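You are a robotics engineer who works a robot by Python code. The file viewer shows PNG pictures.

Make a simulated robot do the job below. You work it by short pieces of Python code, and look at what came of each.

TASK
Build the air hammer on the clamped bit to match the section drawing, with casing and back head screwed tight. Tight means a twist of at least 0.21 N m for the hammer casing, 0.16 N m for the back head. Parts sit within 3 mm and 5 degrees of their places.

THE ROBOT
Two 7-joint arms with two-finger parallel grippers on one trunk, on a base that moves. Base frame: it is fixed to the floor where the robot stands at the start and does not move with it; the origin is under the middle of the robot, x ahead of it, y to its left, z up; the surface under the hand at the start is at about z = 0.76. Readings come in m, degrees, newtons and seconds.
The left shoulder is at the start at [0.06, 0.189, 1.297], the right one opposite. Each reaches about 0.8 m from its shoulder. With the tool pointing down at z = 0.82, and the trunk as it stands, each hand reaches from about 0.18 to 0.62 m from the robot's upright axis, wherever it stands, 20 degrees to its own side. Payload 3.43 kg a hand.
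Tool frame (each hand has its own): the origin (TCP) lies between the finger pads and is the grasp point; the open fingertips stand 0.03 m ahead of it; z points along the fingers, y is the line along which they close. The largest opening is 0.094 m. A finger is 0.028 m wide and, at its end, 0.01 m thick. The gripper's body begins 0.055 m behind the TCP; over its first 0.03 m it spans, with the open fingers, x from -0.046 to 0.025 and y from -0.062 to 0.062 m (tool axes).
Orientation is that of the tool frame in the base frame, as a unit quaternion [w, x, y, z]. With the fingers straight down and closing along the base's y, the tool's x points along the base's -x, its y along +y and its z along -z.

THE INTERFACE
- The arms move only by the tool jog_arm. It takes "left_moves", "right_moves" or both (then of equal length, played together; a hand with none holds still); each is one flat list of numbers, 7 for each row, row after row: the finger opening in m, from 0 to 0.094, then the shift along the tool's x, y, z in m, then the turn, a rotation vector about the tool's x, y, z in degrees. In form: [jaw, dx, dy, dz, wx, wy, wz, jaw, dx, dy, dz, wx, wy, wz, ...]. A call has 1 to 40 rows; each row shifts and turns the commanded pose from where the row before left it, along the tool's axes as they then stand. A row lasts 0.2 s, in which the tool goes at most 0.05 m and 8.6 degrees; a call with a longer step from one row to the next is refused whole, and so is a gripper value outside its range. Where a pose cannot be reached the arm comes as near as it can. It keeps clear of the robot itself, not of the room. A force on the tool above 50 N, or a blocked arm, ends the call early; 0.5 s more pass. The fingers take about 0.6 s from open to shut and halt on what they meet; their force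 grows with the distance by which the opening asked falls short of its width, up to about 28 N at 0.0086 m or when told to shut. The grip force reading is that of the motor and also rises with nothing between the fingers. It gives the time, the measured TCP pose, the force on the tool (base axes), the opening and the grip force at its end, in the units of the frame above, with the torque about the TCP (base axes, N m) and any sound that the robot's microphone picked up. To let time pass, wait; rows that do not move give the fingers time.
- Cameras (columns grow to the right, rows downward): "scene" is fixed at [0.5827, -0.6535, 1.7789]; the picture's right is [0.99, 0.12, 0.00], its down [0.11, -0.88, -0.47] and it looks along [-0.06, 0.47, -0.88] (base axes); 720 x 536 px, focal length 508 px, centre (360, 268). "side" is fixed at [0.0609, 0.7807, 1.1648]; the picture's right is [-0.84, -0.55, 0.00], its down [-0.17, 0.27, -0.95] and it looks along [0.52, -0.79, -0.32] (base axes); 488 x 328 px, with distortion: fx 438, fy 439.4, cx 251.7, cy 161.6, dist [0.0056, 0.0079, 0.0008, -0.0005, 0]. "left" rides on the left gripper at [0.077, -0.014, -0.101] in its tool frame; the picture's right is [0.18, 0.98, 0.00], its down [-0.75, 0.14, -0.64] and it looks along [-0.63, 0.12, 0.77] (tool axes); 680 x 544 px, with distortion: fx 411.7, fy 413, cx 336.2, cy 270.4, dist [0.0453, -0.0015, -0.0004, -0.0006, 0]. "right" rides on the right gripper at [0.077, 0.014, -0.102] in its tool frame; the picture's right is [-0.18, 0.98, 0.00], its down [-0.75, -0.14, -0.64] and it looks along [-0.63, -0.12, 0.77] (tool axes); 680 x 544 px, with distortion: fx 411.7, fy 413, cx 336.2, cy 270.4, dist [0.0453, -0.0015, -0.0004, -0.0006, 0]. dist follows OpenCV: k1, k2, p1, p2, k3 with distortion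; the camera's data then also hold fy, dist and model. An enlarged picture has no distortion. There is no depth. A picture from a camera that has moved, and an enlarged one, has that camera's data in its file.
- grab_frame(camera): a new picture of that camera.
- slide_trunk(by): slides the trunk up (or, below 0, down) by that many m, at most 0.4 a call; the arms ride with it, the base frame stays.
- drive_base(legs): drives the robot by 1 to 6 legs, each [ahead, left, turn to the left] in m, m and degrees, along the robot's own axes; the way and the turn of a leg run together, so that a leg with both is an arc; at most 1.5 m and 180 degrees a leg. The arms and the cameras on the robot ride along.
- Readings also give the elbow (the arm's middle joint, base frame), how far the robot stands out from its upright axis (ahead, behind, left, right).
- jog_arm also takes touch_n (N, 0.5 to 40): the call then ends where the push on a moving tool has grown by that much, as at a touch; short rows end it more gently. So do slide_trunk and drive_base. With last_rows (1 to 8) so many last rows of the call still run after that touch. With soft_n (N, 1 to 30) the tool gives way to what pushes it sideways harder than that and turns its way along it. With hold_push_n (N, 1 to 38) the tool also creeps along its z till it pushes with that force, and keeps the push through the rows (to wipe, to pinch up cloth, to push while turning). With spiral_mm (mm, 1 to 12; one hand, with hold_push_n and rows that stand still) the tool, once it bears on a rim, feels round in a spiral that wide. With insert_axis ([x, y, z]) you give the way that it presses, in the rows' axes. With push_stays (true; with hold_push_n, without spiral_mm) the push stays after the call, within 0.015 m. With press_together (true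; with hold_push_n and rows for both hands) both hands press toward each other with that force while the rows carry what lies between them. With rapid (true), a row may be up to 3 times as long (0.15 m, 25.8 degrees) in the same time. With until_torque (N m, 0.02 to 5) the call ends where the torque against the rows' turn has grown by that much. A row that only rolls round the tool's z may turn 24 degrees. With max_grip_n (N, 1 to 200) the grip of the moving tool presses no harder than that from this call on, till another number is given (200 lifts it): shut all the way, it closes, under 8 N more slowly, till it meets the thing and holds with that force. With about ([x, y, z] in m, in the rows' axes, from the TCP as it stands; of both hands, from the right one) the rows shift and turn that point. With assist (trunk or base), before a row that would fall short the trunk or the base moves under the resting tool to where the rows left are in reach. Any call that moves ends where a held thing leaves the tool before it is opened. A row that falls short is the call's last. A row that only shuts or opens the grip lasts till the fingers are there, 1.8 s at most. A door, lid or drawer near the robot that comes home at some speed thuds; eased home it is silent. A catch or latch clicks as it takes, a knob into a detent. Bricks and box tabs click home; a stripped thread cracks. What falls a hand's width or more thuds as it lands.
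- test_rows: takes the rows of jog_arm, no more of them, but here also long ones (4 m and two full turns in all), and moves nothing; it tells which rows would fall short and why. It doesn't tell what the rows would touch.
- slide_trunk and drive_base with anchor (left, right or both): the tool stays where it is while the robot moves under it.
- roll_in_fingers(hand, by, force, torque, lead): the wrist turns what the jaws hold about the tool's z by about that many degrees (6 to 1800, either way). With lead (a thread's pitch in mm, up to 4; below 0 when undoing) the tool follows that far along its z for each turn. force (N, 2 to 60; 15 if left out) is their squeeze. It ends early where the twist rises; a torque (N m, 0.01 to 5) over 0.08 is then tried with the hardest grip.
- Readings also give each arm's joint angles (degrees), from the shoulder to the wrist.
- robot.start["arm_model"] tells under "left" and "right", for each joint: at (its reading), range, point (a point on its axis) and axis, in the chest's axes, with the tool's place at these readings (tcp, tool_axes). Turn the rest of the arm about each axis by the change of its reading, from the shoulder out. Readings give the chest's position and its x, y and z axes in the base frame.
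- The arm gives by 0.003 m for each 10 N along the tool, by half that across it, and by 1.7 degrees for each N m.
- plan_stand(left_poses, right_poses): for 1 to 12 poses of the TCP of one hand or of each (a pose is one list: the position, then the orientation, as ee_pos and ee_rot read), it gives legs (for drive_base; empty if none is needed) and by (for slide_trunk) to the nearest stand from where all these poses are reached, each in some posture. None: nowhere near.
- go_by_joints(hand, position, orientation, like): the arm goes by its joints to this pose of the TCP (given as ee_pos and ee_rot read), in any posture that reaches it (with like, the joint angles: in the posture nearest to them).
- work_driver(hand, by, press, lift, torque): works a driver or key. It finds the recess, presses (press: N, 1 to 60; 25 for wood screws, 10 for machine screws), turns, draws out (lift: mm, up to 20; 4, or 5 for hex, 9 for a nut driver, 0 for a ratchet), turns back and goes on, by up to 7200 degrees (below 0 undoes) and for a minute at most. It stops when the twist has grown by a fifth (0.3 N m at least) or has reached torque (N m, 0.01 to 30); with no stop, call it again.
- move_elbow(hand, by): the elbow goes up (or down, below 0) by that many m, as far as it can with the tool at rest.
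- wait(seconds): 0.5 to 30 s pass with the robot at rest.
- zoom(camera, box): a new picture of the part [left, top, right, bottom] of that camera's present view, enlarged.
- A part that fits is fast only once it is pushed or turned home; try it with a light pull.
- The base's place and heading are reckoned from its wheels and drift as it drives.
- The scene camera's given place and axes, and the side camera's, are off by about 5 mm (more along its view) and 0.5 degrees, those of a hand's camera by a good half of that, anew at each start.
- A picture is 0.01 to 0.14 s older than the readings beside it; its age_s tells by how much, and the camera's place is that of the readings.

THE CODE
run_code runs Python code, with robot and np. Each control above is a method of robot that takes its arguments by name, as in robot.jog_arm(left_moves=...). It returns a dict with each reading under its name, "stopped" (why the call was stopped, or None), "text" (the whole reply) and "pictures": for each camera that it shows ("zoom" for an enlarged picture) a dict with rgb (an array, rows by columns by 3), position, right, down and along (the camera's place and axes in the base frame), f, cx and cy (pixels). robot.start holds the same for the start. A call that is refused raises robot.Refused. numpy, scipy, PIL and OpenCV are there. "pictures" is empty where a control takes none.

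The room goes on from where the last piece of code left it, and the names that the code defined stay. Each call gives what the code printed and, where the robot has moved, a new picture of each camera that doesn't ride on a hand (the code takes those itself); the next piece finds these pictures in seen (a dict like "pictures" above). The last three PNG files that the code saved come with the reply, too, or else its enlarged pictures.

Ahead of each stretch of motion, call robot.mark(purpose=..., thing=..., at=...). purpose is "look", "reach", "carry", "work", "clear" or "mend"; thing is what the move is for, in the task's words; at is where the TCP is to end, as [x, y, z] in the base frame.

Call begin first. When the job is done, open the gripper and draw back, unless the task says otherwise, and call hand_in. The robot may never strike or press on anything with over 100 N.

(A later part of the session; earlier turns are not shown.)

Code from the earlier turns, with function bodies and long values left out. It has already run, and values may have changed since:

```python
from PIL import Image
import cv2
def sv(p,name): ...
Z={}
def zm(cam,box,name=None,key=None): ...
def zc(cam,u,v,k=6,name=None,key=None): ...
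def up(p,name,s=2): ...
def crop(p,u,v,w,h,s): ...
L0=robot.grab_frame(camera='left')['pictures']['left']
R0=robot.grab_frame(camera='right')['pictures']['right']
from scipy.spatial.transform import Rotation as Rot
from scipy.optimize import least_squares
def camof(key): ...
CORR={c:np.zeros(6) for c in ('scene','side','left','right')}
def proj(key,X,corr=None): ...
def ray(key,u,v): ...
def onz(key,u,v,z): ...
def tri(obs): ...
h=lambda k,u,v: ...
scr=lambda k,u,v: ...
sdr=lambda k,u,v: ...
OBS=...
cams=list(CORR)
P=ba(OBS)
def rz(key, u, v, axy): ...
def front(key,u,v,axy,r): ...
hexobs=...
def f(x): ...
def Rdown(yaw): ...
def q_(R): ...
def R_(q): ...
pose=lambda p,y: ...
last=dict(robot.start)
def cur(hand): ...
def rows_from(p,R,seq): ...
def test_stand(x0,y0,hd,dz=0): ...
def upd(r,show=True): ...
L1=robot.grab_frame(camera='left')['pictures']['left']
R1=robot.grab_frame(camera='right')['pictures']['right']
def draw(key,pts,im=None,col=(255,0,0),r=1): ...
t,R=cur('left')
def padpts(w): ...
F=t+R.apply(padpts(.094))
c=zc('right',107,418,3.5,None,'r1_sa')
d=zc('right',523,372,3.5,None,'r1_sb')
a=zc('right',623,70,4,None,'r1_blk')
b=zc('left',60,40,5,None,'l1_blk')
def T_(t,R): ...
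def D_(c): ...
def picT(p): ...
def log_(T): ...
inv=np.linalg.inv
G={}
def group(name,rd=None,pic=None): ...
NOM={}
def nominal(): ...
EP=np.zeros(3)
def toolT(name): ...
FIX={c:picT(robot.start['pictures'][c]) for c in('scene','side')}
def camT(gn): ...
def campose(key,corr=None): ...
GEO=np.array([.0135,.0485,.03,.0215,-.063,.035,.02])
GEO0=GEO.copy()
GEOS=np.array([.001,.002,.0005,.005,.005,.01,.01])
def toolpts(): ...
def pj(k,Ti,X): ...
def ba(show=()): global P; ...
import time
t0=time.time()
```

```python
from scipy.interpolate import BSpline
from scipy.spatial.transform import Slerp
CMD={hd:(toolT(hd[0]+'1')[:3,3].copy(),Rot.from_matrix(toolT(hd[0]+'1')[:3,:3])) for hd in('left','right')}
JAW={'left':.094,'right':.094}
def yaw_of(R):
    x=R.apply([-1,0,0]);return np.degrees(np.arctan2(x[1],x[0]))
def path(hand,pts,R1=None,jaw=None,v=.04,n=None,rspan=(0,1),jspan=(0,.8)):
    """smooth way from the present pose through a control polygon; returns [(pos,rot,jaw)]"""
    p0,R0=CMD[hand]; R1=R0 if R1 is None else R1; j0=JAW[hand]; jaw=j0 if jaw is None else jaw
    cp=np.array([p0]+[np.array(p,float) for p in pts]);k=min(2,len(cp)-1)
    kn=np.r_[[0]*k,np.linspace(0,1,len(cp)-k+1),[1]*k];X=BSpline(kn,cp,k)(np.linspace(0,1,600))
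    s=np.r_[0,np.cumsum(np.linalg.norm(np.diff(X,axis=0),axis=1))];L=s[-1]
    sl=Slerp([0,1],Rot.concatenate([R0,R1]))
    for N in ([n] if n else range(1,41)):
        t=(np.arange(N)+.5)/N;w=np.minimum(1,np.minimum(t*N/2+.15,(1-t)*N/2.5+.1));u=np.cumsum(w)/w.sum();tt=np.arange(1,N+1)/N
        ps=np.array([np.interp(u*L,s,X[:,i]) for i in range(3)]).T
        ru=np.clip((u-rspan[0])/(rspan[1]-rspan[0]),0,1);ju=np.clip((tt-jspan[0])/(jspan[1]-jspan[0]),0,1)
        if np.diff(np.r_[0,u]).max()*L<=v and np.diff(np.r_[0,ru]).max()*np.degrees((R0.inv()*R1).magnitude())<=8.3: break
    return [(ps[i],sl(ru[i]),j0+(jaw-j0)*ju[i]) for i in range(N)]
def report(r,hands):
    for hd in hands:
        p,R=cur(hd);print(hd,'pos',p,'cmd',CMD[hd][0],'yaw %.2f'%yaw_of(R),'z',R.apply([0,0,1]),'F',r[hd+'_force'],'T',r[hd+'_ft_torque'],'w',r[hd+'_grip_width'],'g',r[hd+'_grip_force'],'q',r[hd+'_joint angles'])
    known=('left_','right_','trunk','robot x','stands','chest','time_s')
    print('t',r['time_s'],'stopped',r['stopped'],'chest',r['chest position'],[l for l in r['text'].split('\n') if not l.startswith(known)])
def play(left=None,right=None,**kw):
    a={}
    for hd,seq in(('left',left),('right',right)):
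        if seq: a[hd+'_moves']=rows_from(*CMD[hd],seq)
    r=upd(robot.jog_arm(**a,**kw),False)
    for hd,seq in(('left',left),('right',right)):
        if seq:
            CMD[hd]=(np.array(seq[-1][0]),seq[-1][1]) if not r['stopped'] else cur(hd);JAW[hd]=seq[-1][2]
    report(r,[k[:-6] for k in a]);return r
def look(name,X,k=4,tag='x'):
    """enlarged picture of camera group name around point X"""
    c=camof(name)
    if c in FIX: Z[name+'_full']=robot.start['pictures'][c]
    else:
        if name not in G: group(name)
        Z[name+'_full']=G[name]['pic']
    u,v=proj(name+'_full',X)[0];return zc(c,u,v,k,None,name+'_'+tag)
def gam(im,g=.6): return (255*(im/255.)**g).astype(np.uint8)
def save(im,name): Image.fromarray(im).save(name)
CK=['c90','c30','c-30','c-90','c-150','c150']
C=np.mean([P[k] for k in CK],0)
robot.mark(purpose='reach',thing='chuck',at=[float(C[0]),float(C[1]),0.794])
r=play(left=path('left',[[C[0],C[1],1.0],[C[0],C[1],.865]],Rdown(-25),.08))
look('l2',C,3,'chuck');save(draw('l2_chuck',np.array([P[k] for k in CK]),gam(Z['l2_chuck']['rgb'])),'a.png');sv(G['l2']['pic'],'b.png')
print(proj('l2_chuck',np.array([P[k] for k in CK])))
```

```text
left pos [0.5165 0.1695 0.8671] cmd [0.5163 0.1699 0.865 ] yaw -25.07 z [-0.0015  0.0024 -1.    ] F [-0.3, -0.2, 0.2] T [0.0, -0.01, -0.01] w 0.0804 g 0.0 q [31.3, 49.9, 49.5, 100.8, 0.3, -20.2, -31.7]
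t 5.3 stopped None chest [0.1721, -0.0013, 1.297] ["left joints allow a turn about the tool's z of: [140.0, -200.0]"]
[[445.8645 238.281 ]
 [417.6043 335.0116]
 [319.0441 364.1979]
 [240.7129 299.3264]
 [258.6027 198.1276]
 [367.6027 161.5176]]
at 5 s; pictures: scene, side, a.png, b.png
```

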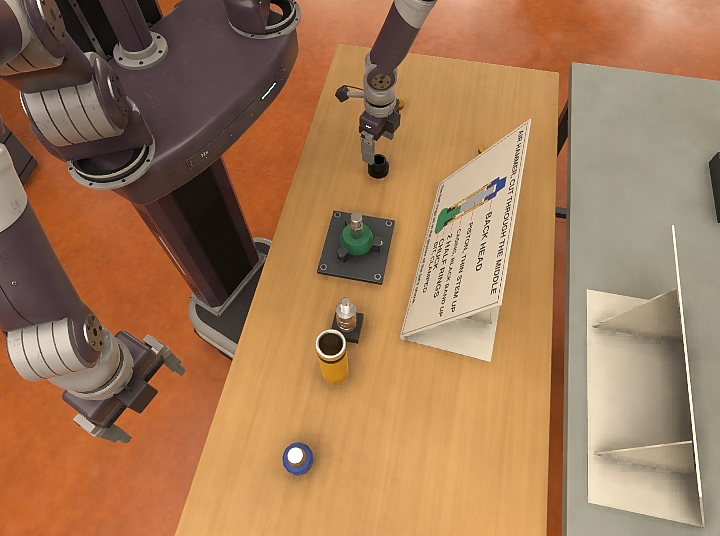

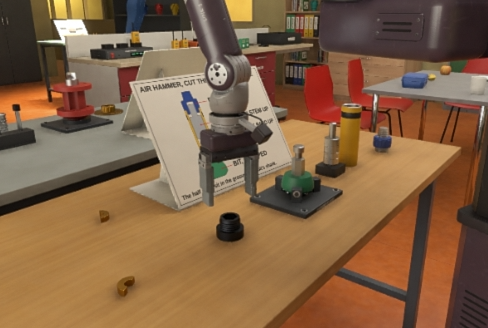

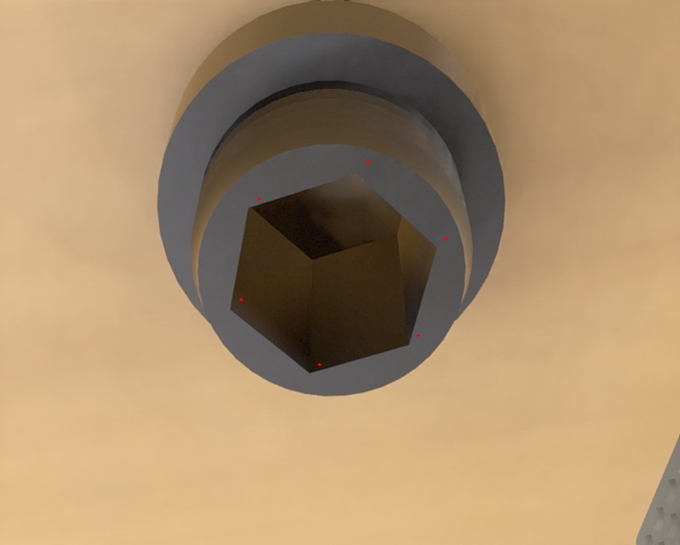

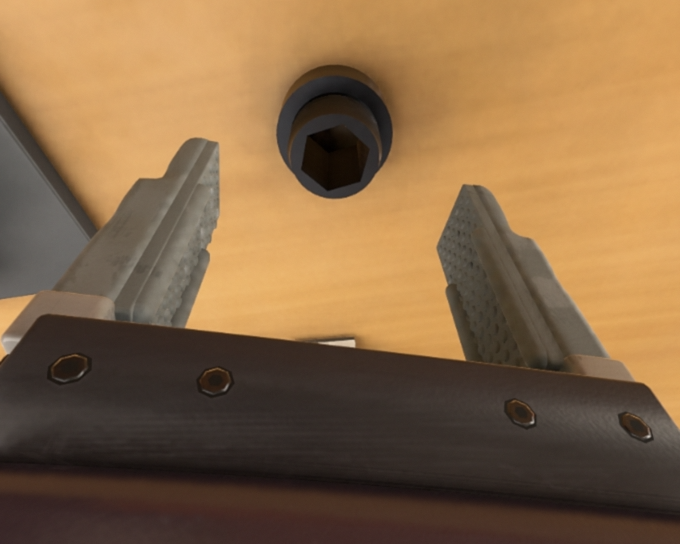

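```python
for k,(u,v) in zip(CK,[(437,248),(409,345),(310,373),(231,309),(249,207.5),(358,173)]): OBS[k].append(('l2_chuck',u,v))
ba(['bit','c90','c30','r1oBb'])
print(G['l2']['tcp'][:3,3],G['l2']['T'][:3,3],toolT('l2')[:3,3])
def tw(g,X): T=toolT(g);return np.atleast_2d(X)@T[:3,:3].T+T[:3,3]
def wt(g,X): T=inv(toolT(g));return np.atleast_2d(X)@T[:3,:3].T+T[:3,3]
def marks(g):
    a,b,z,sx,sz,y1,y2=GEO;b=b-(.094-G[g]['w'])/2
    return np.array([[sx,-y1,sz],[sx,-y2,sz],[sx,y2,sz],[sx,y1,sz],[a,-b,z],[-a,-b,z],[a,b,z],[-a,b,z]])
def big(key,pts=None,s=2,g=.7,r=1.2):
    im=cv2.resize(gam(Z[key]['rgb'],g),None,fx=s,fy=s,interpolation=cv2.INTER_CUBIC)
    if pts is not None:
        for u,v in proj(key,pts)*s-.5:
            if abs(u)<5000 and abs(v)<5000: cv2.circle(im,(int(round(u*16)),int(round(v*16))),int(r*16),(255,0,0),-1,cv2.LINE_AA,4)
    return im
look('sd',tw('l2',[0,0,-.018]),4.2,'g2');save(big('sd_g2',tw('l2',marks('l2')),3),'a.png');print(proj('sd_g2',tw('l2',marks('l2')))*3)
```

```text
chi2 39.10201652069739 dof 111 max 2.4116051815760695
scene [-3.6874  1.2033 -3.5868] [ 0.0456 -0.3723 -0.0163] sd [2.0963 1.8768 1.625 ]
side [-1.9672 -2.3488 -0.1476] [ 0.0289 -0.1277  0.022 ] sd [1.4344 2.0165 1.7439]
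left [0.2873 0.6278 2.6532] [-0.1742 -0.03    0.3979] sd [0.1958 0.4095 1.4308]
right [-0.0152  0.7732  1.0757] [-0.0076  0.0761 -0.1544] sd [0.1993 0.4134 1.4573]
EP [0.0003 0.0008 0.0036] GEO [ 0.0142  0.0489  0.0301  0.0249 -0.0663  0.0404  0.0221]
bit [ 0.4925 -0.0633  0.8898] [0.9258 0.6059 1.4326] [[-0.6, 0.4], [0.8, -0.0], [0.3, 0.7]]
c90 [0.5158 0.1839 0.8022] [0.9153 0.4507 1.5338] [[0.2, 0.1], [-0.0, -0.1], [0.3, -0.1], [-0.2, 0.1]]
c30 [0.5295 0.1768 0.8021] [0.9349 0.4524 1.5283] [[0.2, 0.1], [-0.1, -0.2], [0.1, 0.3], [-0.1, -0.3]]
r1oBb [0.5513 0.3803 0.7617] [1.1082 0.7282 1.6827] [[-0.3, 0.2], [-0.2, -0.1]]
[0.5165 0.1695 0.8671] [0.5163 0.1694 0.8673] [0.5161 0.1696 0.8671]
[[1058.7018  187.8723]
 [ 950.8147  207.1588]
 [ 678.418   255.8539]
 [ 561.5805  276.7404]
 [1030.3218  773.5606]
 [ 935.7088  713.1006]
 [ 535.0669  892.5614]
 [ 449.5356  825.6764]]
at 5 s; pictures: a.png
```

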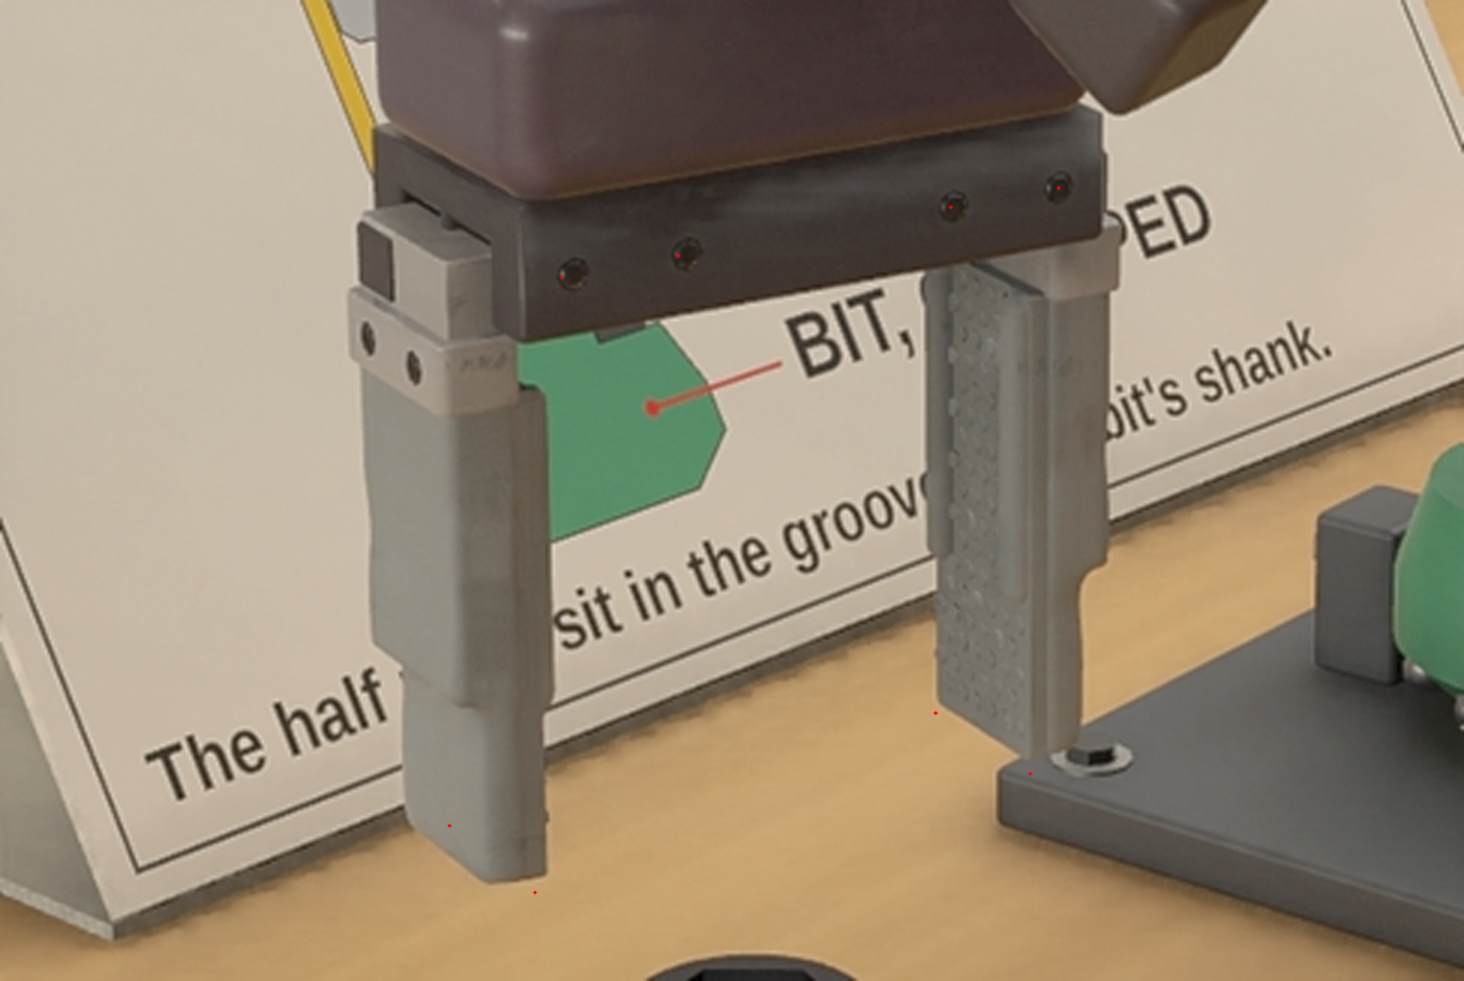

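```python
TOBS=[('sd_g2','l2',i,u/3,v/3,s) for i,u,v,s in [(0,1058.5,187,.7),(1,954,206,.7),(2,686,254,.7),(3,571.5,274,.7),(4,1033,762,1.2),(5,937,705,1),(6,546,875,1)]]
def ba(show=()):
    global P
    names=list(OBS); used={o[0].split('_')[0] for n in names for o in OBS[n]}|{t[1] for t in TOBS}; gs=[g for g in G if g in used]
    P0=np.array([P[n] if n in P else tri(OBS[n]) for n in names])
    def unpack(x):
        for i,c in enumerate(cams): CORR[c]=x[6*i:6*i+6].copy()
        EP[:]=x[24:27];GEO[:]=x[27:34]
        for i,g in enumerate(gs): G[g]['d']=x[34+6*i:40+6*i].copy()
        return x[34+6*len(gs):].reshape(-1,3)
    def res(x):
        X=unpack(x);r=[];Ti={g:inv(camT(g)) for g in used}
        for n,Xi in zip(names,X):
            for k,u,v in OBS[n]: r.append((pj(k,Ti[k.split('_')[0]],Xi)-[u,v])/1.0)
        Mi={c:inv(NOM[c]@D_(CORR[c])) for c in NOM}
        for k,u,v,Xt,s in toolpts(): r.append((pj(k,Mi[camof(k)],np.array(Xt))-[u,v])/s)
        for k,g,i,u,v,s in TOBS: r.append((pj(k,Ti[k.split('_')[0]],tw(g,marks(g)[i])[0])-[u,v])/s)
        for c in cams:
            s=1 if c in FIX else 0.55
            r+=[CORR[c][:3]/(np.array([.003,.003,.005])*s),CORR[c][3:]/(np.radians(.3)*s)]
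        r+=[EP/[.006,.006,.015],(GEO-GEO0)/GEOS]
        for g in gs: r+=[G[g]['d'][:3]/.0004,G[g]['d'][3:]/np.radians(.07)]
        return np.concatenate(r)
    x0=np.r_[np.concatenate([CORR[c] for c in cams]),EP,GEO,np.concatenate([G[g]['d'] for g in gs]),P0.ravel()]
    s=least_squares(res,x0,x_scale=1e-3,method='lm'); P=dict(zip(names,unpack(s.x).copy()))
    print('chi2 %.1f'%(2*s.cost),'dof',len(s.fun)-len(x0),'max %.1f'%abs(s.fun).max())
    sd=np.sqrt(np.diag(inv(s.jac.T@s.jac)))
    for i,c in enumerate(cams): print(c,CORR[c][:3]*1e3,np.degrees(CORR[c][3:]),'sd',sd[6*i:6*i+3]*1e3)
    print('EP',EP,'GEO',GEO)
    for n in (names if show=='all' else show): print(n,P[n],sd[34+6*len(gs):].reshape(-1,3)[names.index(n)]*1e3,[np.round(proj(k,P[n])[0]-[u,v],1).tolist() for k,u,v in OBS[n]])
ba(['bit','c90','c30','r1oBb']);C=np.mean([P[k] for k in CK],0);print(C)
print(proj('sd_g2',tw('l2',marks('l2')))*3)
```

```text
chi2 51.2 dof 125 max 2.4
scene [-2.825   2.0774 -2.6062] [ 0.0263 -0.3363 -0.0306] sd [1.9155 1.6764 1.4252]
side [-3.0973 -1.1021 -0.232 ] [-0.0113 -0.1467 -0.0026] sd [1.1184 1.3915 1.5656]
left [0.2822 0.299  5.1076] [-0.1889 -0.0224  0.3893] sd [0.1233 0.3578 0.5728]
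right [-0.0148  0.4531  3.5764] [-0.0156  0.0765 -0.147 ] sd [0.1329 0.3644 0.5775]
EP [0.0002 0.0001 0.0038] GEO [ 0.0139  0.0481  0.0299  0.0244 -0.0648  0.0397  0.0218]
bit [ 0.4939 -0.0637  0.8875] [0.5021 0.4932 0.7157] [[-0.5, 0.3], [0.8, 0.0], [0.3, 0.6]]
c90 [0.5172 0.1836 0.7998] [0.4596 0.4112 0.7216] [[0.1, 0.1], [-0.1, -0.1], [0.3, -0.1], [-0.2, 0.1]]
c30 [0.5309 0.1766 0.7997] [0.4677 0.413  0.7202] [[0.1, 0.2], [-0.0, -0.2], [0.1, 0.3], [-0.1, -0.3]]
r1oBb [0.5527 0.3803 0.7592] [0.6615 0.6591 0.8556] [[-0.3, 0.2], [-0.2, -0.1]]
[0.5179 0.1683 0.7997]
[[1059.5498  186.8407]
 [ 953.5431  205.7579]
 [ 686.0436  253.494 ]
 [ 571.4142  273.95  ]
 [1030.6583  762.3938]
 [ 937.6933  703.0953]
 [ 545.6646  878.2148]
 [ 461.4405  812.7618]]
at 5 s; pictures: none, as the robot has not moved
```

```python
def hold(hand,jaw,n=1,seq=None):
    p,R=(seq[-1][0],seq[-1][1]) if seq else CMD[hand]
    return (seq or [])+[(p,R,jaw)]*n
s=path('left',[[C[0],C[1],.7925]],jaw=.068,v=.03)
r=play(left=hold('left',0,1,hold('left',.068,1,s)))
look('l3',C,2.2,'chuck');save(draw('l3_chuck',np.array([P[k] for k in CK]),gam(Z['l3_chuck']['rgb'])),'a.png')
print(proj('l3_chuck',np.array([P[k] for k in CK])))
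look('sd',C-[0,0,.01],5,'g3');save(big('sd_g3',tw('l3',marks('l3')),2),'b.png')
```

```text
left pos [0.5171 0.1679 0.7935] cmd [0.5179 0.1683 0.7925] yaw -25.07 z [-0.0028 -0.0035 -1.    ] F [0.0, 1.3, -0.1] T [-0.03, 0.02, 0.0] w 0.0529 g 28.4 q [31.2, 65.7, 48.6, 86.0, -0.8, -20.2, -30.7]
t 7.4 stopped None chest [0.1724, -0.0012, 1.2969] ["left joints allow a turn about the tool's z of: [140.0, -200.0]"]
[[456.6281 245.9398]
 [422.7185 332.0733]
 [316.3205 356.5606]
 [230.6807 300.2288]
 [248.2534 208.0089]
 [370.5823 175.0408]]
at 7 s; pictures: scene, side, a.png, b.png
```

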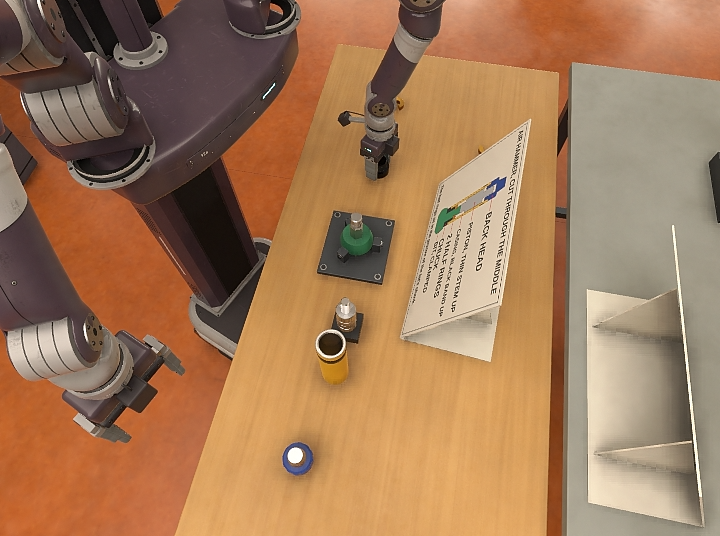

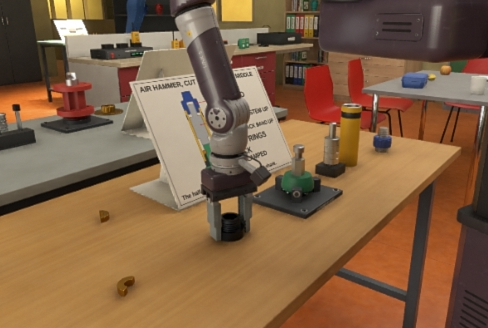

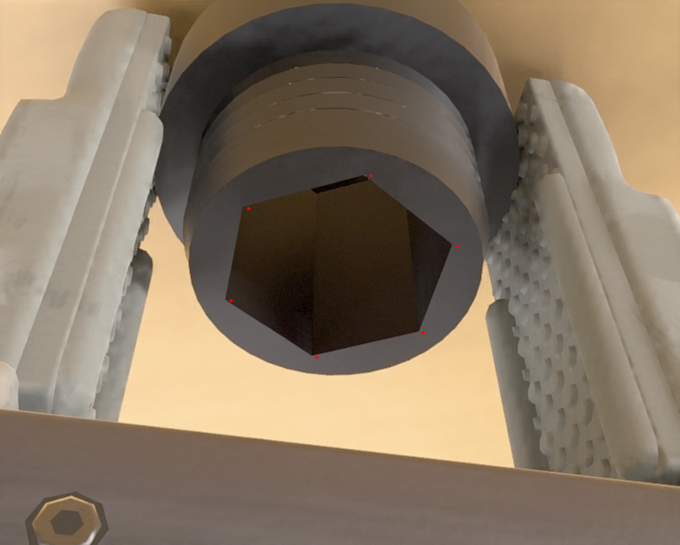

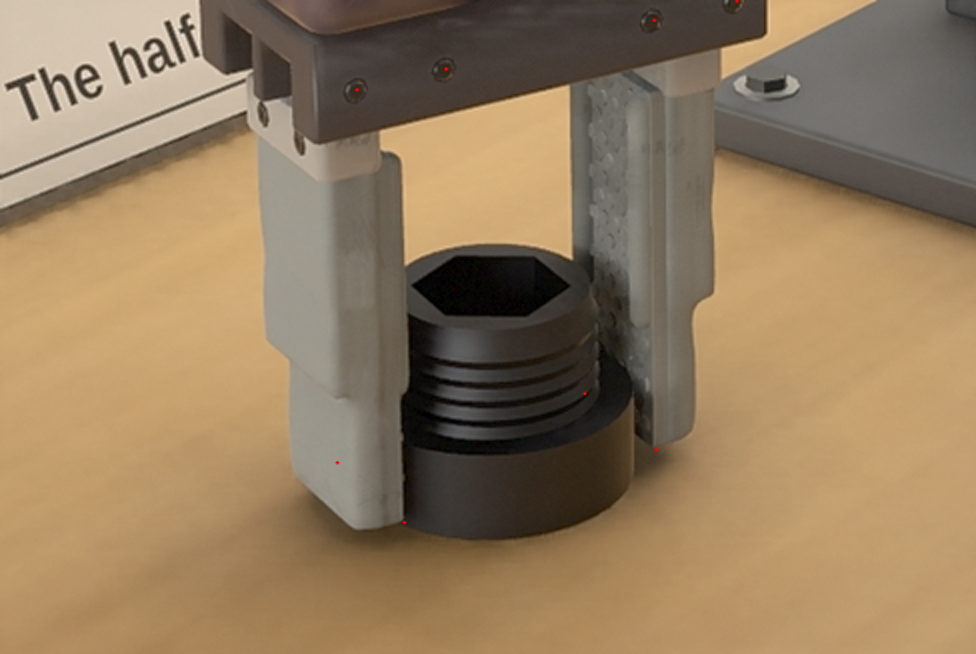

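```python
Hx=wt('l3',np.array([onz('l3_chuck',u,v,.7997) for u,v in [(452,245),(419,331),(313,355),(226,299),(243,208),(365,175)]]))
Ct=Hx.mean(0);print('chuck in tool',Ct)
hexang=np.mean([(np.degrees(np.arctan2((X-Ct)[1],-(X-Ct)[0]))+0)%60 for X in Hx]);print('hex angle rel. to hand yaw',hexang)
B=P['bit'][:2]
s=least_squares(f,[-4,.014,.82],x_scale=[1,1e-3,1e-3]) if False else None
def fhex(x): return np.concatenate([proj(k,[x[3]+x[1]*np.cos(np.radians(a+x[0])),x[4]+x[1]*np.sin(np.radians(a+x[0])),x[2]])[0]-[u,v] for (k,u,v),a in hexobs])
s=least_squares(fhex,[-4,.014,.82,*B],x_scale=[1,1e-3,1e-3,1e-3,1e-3]);print(s.x,B)
yawC=(30+s.x[0]-hexang);print(yawC)
RC=Rdown(yawC);tgt=np.r_[B,0]-RC.apply(Ct)*[1,1,0]
robot.mark(purpose='carry',thing='chuck',at=[float(tgt[0]),float(tgt[1]),0.854])
p0=CMD['left'][0]
r=play(left=path('left',[[p0[0],p0[1],.95],[tgt[0],tgt[1],.975],[tgt[0],tgt[1],.929]],RC,rspan=(.1,.9)))
look('l4',[*B,.84],2,'bit');sv(G['l4']['pic'],'c.png')
def circ(c,r,z,n=48,a0=0,a1=360): a=np.radians(np.linspace(a0,a1,n,endpoint=False));return np.c_[c[0]+r*np.cos(a),c[1]+r*np.sin(a),np.full(n,z)]
HB=circ(B,s.x[1],s.x[2],6,30+s.x[0],390+s.x[0])
save(big('l4_bit',np.vstack([HB,circ(B,.031,s.x[2])]),2),'a.png');print(proj('l4_bit',HB)*2)
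look('sd',[*B,.885],6,'g4');save(big('sd_g4',np.vstack([tw('l4',circ(Ct,.027,.034)),circ(B,.0124,.8865)]),2),'b.png')
```

```text
chuck in tool [-0.0002 -0.0002 -0.0065]
hex angle rel. to hand yaw 57.962243784347
[-4.3497  0.0147  0.8205  0.4942 -0.0632] [ 0.4939 -0.0637]
-32.31190714619482
left pos [ 0.4929 -0.0644  0.9306] cmd [ 0.4939 -0.0635  0.929 ] yaw -32.05 z [-0.0019  0.0006 -1.    ] F [0.2, -0.1, -3.2] T [0.01, 0.0, -0.01] w 0.0529 g 27.5 q [-23.1, 40.4, 40.4, 103.3, -1.1, -4.2, 17.1]
t 10.2 stopped None chest [0.1736, -0.0028, 1.2968] ["left joints allow a turn about the tool's z of: [350.0, -150.0]"]
[[761.8617 549.1422]
 [792.0296 436.7579]
 [705.811  352.5574]
 [589.8765 390.2274]
 [568.0134 506.5894]
 [653.5535 581.588 ]]
at 10 s; pictures: scene, side, c.png, a.png, b.png
```

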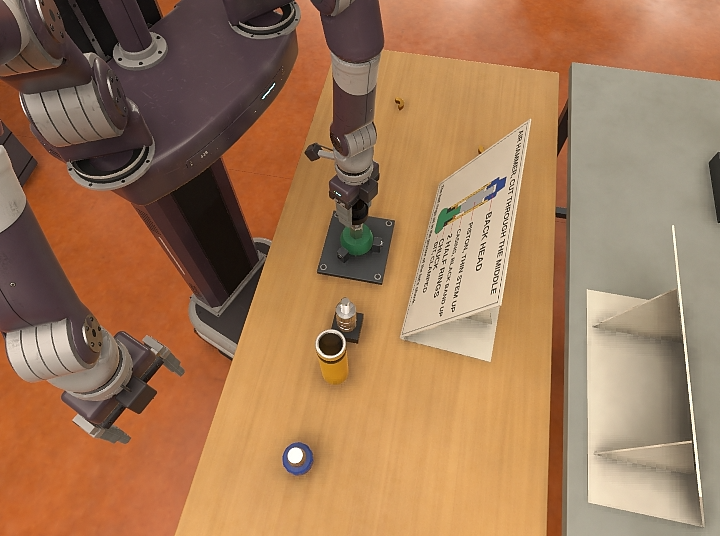

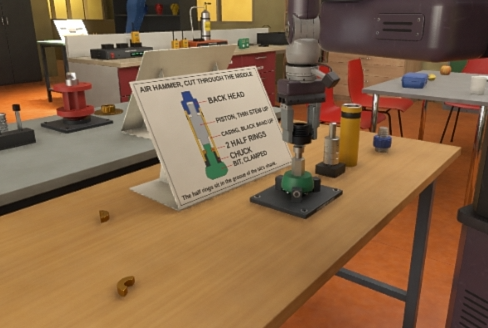

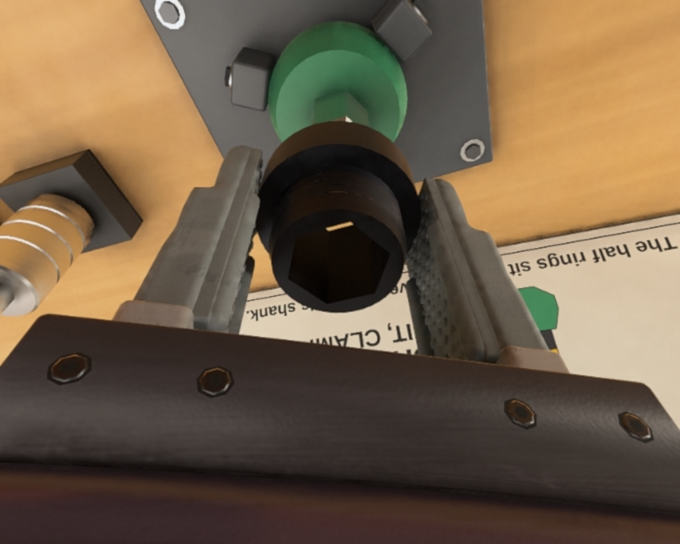

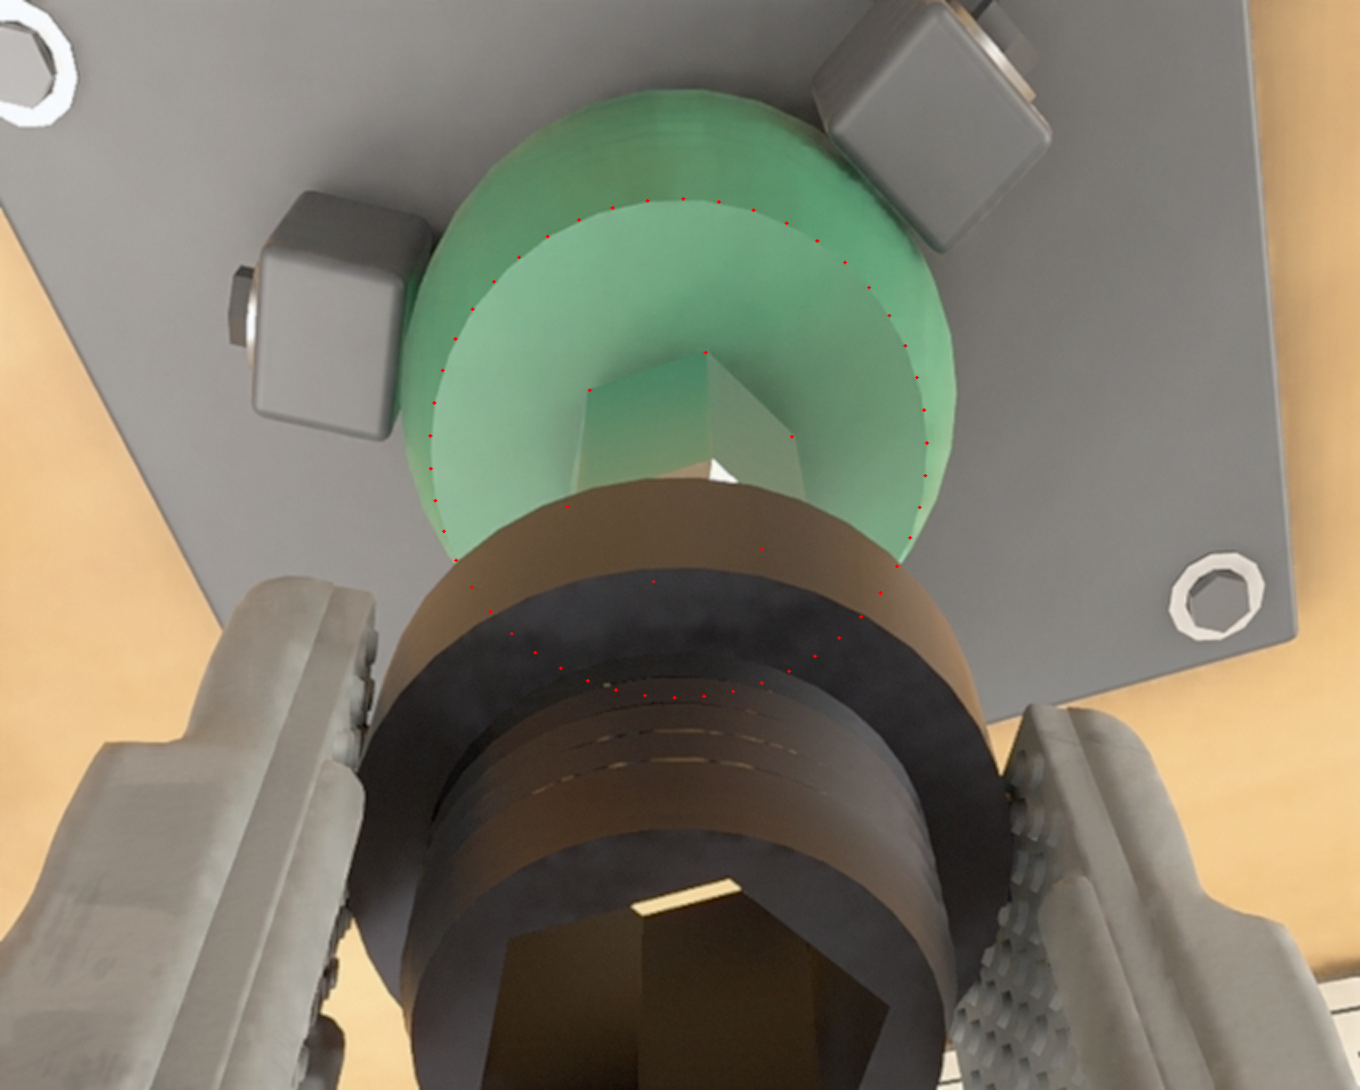

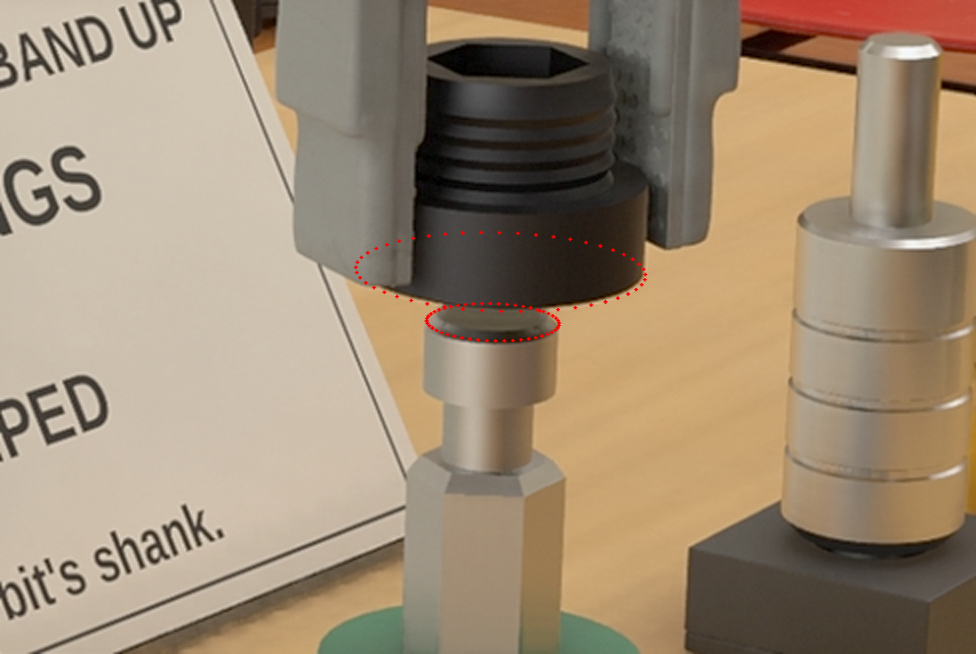

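```python
look('l4',P['Wmm'],6,'wmm');look('l4',P['Wpp'],6,'wpp');look('l4',P['Kpp'],6,'kpp')
B=np.array([.4942,-.0633]);e=B-tw('l4',[Ct[0],Ct[1],.03])[0][:2];print(e)
p0=CMD['left'][0]+[*e,0]
seq=[(np.array([p0[0],p0[1],z]),RC,0) for z in [.926,.915,.90,.885,.87,.858,.853,.849]]
r=play(left=seq,touch_n=5)
look('sd',[*B,.85],6,'g5');save(big('sd_g5'),'b.png');group('l5');sv(G['l5']['pic'],'c.png')
save(np.hstack([draw('l4_wmm',P['Wmm']),draw('l4_wpp',P['Wpp'])]),'a.png');print(proj('l4_wmm',P['Wmm']),proj('l4_wpp',P['Wpp']))
```

```text
[0.0013 0.0007]
left pos [ 0.496  -0.0633  0.9188] cmd [ 0.496  -0.0633  0.9188] yaw -32.05 z [-0.0025 -0.0014 -1.    ] F [-0.3, -1.3, -2.9] T [-0.02, 0.05, 0.01] w 0.0529 g 28.2 q [-22.6, 42.8, 40.7, 101.3, -1.3, -4.7, 16.9]
t 11.6 stopped stopped in row 3 (left hand): the force on the tool changed by as much as was asked; the commanded pose now lies on the row's line, as far along as the tool got chest [0.1736, -0.0029, 1.2968] ["left joints allow a turn about the tool's z of: [350.0, -150.0]", "stopped in row 3 (left hand): the force on the tool changed by as much as was asked; the commanded pose now lies on the row's line, as far along as the tool got"]
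[[321.9706  77.7603]] [[351.0819 265.9061]]
at 12 s; pictures: scene, side, b.png, c.png, a.png
```

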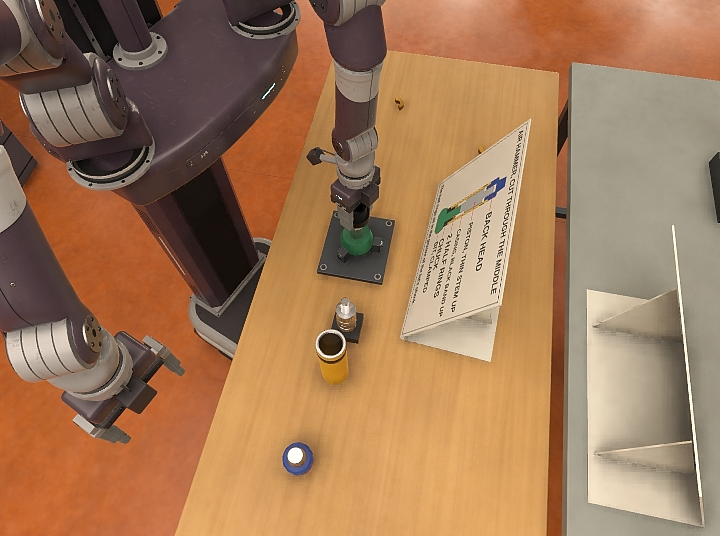

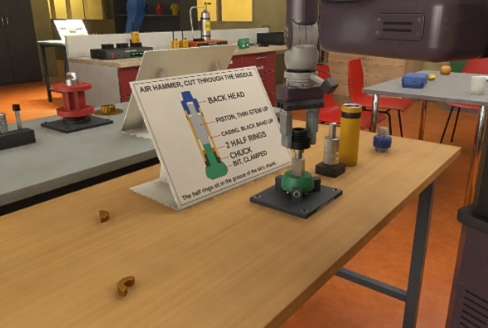

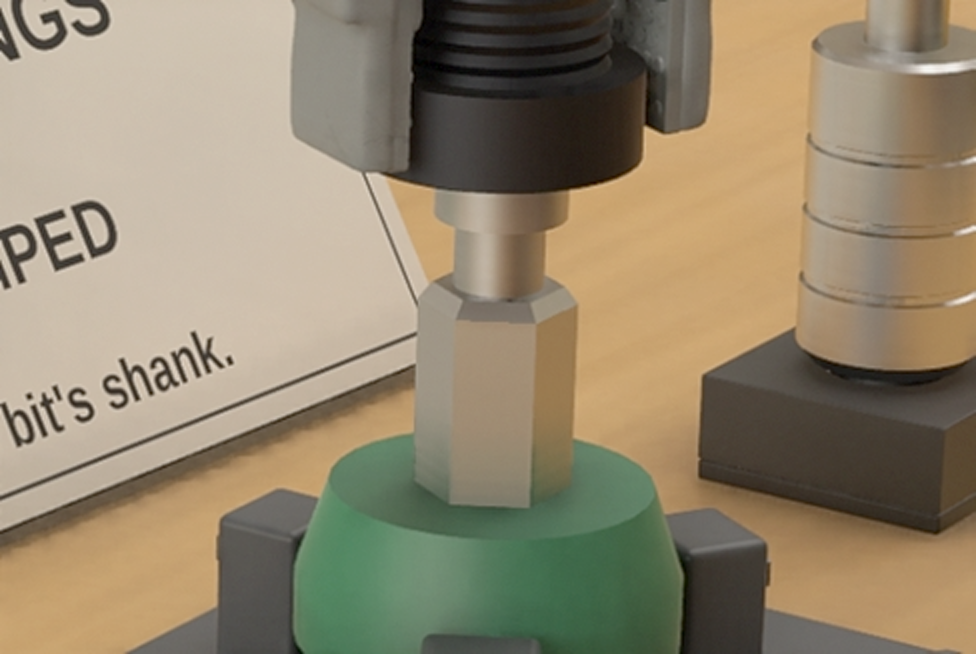

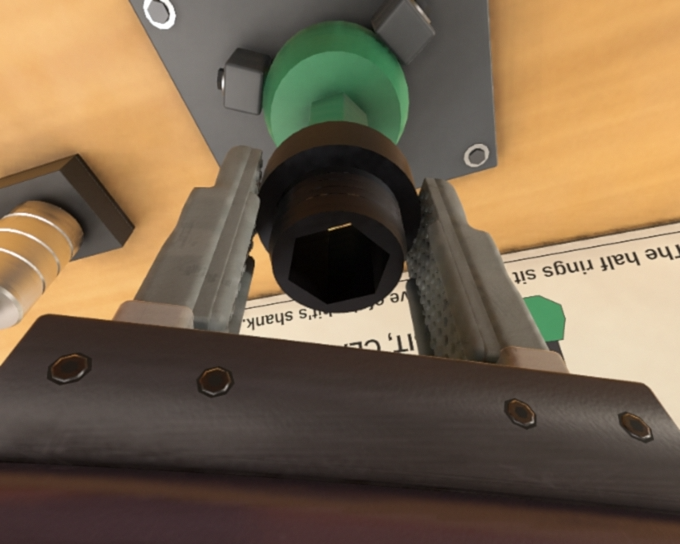

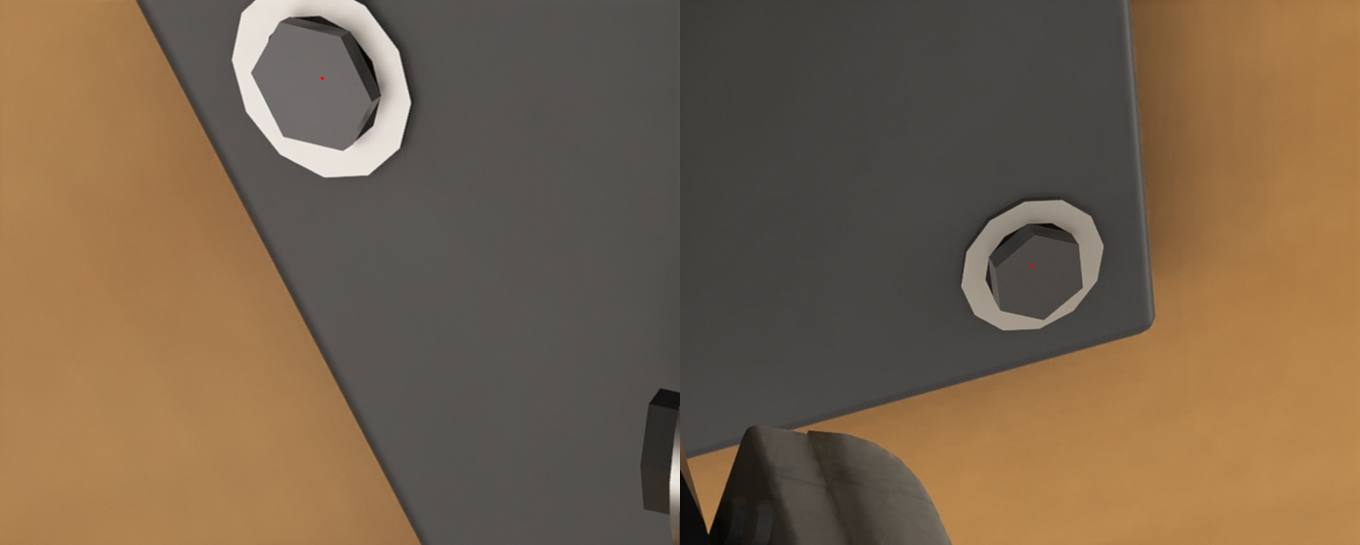

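```python
from scipy.ndimage import map_coordinates,gaussian_filter
def edgefit(items,x0,win=(8,4,2.5),minG=2.0,prior=None,out=None,quiet=False):
    """items: [(key, fn(x)->Nx3 polyline)]; fits x so that the curves lie on picture edges"""
    x=np.array(x0,float);ims={k:gaussian_filter(gam(Z[k]['rgb'],.7).astype(float),(1,1,0)) for k,_ in items}
    for w in win:
        data=[]
        for k,fn in items:
            q=proj(k,fn(x));tg=np.gradient(q,axis=0);nr=np.c_[tg[:,1],-tg[:,0]];nr/=np.linalg.norm(nr,axis=1)[:,None]
            ss=np.arange(-w-1,w+1.01,.25);pp=q[:,None,:]+ss[None,:,None]*nr[:,None,:]-.5
            pr=np.stack([map_coordinates(ims[k][...,c],[pp[...,1],pp[...,0]],order=2,mode='nearest') for c in range(3)],-1)
            g=np.linalg.norm(np.gradient(pr,.25,axis=1),axis=2);g[:,:3]=0;g[:,-3:]=0;i=g.argmax(1)
            H,W=ims[k].shape[:2];ok=(g.max(1)>minG)&(i>3)&(i<len(ss)-4)&(q[:,0]>w)&(q[:,0]<W-w)&(q[:,1]>w)&(q[:,1]<H-w)
            data.append((k,fn,q+ss[i][:,None]*nr,nr,ok))
        def res(x):
            r=[(((proj(k,fn(x))-e)*nr).sum(1))[ok] for k,fn,e,nr,ok in data]
            if prior is not None: r.append((x-x0)/prior)
            return np.concatenate(r)
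        s=least_squares(res,x,loss='cauchy',f_scale=.7,x_scale=1e-3,diff_step=None);x=s.x
    if not quiet: print('fit',x,'n',len(s.fun),'inl',int((abs(s.fun)<1).sum()),'med %.2f'%np.median(abs(s.fun)))
    return x
def arc(c,r,z,a0,a1,n=40): return circ(c,r,z,n,a0,a1)
OBS['Wmm'].append(('l4_wmm',321.5,81));OBS['Wpp'].append(('l4_wpp',352.5,265))
for g in('l4','l5'):
    if g=='l5': look('l5',[*B,.84],2,'bit')
    k=g+'_bit'
    x=edgefit([(k,lambda x:arc(x,x[2],.8205,148-110,148+110,80))],[*B,.031],win=(14,6,3))
    y=edgefit([(k,lambda x:tw(g,arc(x,x[2],.0155,-80,80))),(k,lambda x:tw(g,arc(x,x[2],.0335,-50,50)))],[0,0,.027],win=(8,4,3))
    print(g,toolT(g)[:3,3],'bit - chuck',(x[:2]-tw(g,[y[0],y[1],.0335])[0][:2])*1e3)
save(big('l5_bit',np.vstack([arc(x,x[2],.8205,38,258),tw(g,arc(y,y[2],.0155,-80,80)),tw(g,arc(y,y[2],.0335,-50,50))])),'a.png')
```

```text
fit [ 0.4941 -0.0637  0.0309] n 76 inl 71 med 0.24
fit [-0.0007 -0.      0.0272] n 79 inl 61 med 0.43
l4 [ 0.4929 -0.0637  0.9307] bit - chuck [0.6606 0.3853]
fit [ 0.4943 -0.0637  0.0308] n 77 inl 74 med 0.25
fit [-0.0006 -0.      0.0271] n 78 inl 77 med 0.25
l5 [ 0.4957 -0.0635  0.9185] bit - chuck [-1.8568  0.2119]
at 12 s; pictures: a.png
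```

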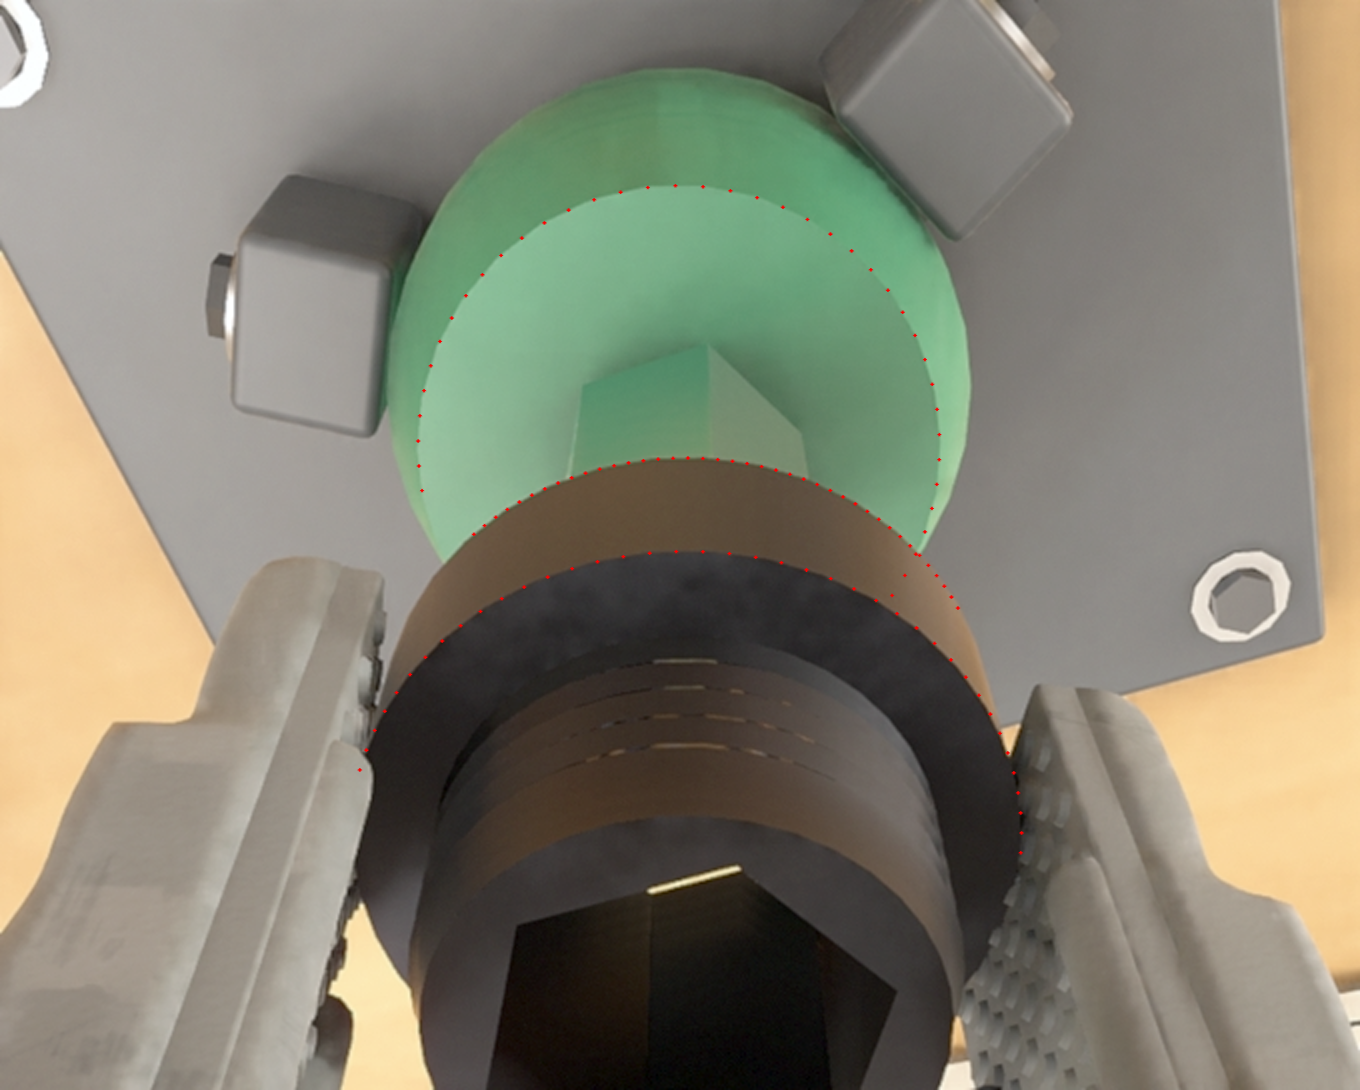

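```python
def play(left=None,right=None,**kw):
    a={}
    for hd,seq in(('left',left),('right',right)):
        if seq: a[hd+'_moves']=rows_from(*CMD[hd],seq)
    r=upd(robot.jog_arm(**a,**kw),False)
    for hd,seq in(('left',left),('right',right)):
        if not seq: continue
        if not r['stopped']: CMD[hd]=(np.array(seq[-1][0]),seq[-1][1]);JAW[hd]=seq[-1][2]
        else:
            p=cur(hd)[0];best=None;a0=CMD[hd][0]
            for b0,Rb,j in seq:
                d=np.array(b0)-a0;t=np.clip((p-a0)@d/max(d@d,1e-12),0,1);c=a0+t*d
                if best is None or np.linalg.norm(c-p)<best[0]: best=(np.linalg.norm(c-p),c,Rb,j)
                a0=np.array(b0)
            CMD[hd]=(best[1],best[2]);JAW[hd]=best[3]
    report(r,[k[:-6] for k in a]);return r
B=np.array([.4942,-.0637])
CMD['left']=(np.array([p0[0],p0[1],.9185]),RC)
seq=[(np.array([.4935,-.0632,z]),RC,0) for z in [.9183,.915,.90,.885,.87,.858,.853,.849]]
r=play(left=seq,touch_n=7)
look('sd',[*B,.85],6,'g6');save(big('sd_g6'),'b.png');group('l6');sv(G['l6']['pic'],'c.png')
```

```text
left pos [ 0.4947 -0.0631  0.8539] cmd [ 0.4935 -0.0632  0.8539] yaw -32.05 z [-0.0019  0.0006 -1.    ] F [0.1, -0.2, -3.1] T [0.0, 0.0, 0.02] w 0.0529 g 28.0 q [-22.9, 55.5, 41.7, 90.7, -0.7, -8.0, 16.5]
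t 15.4 stopped stopped in row 8 (left hand): the force on the tool changed by as much as was asked; the commanded pose now lies on the row's line, as far along as the tool got chest [0.1739, -0.0029, 1.2967] ["left joints allow a turn about the tool's z of: [350.0, -150.0]", "stopped in row 8 (left hand): the force on the tool changed by as much as was asked; the commanded pose now lies on the row's line, as far along as the tool got"]
at 15 s; pictures: scene, side, b.png, c.png
```

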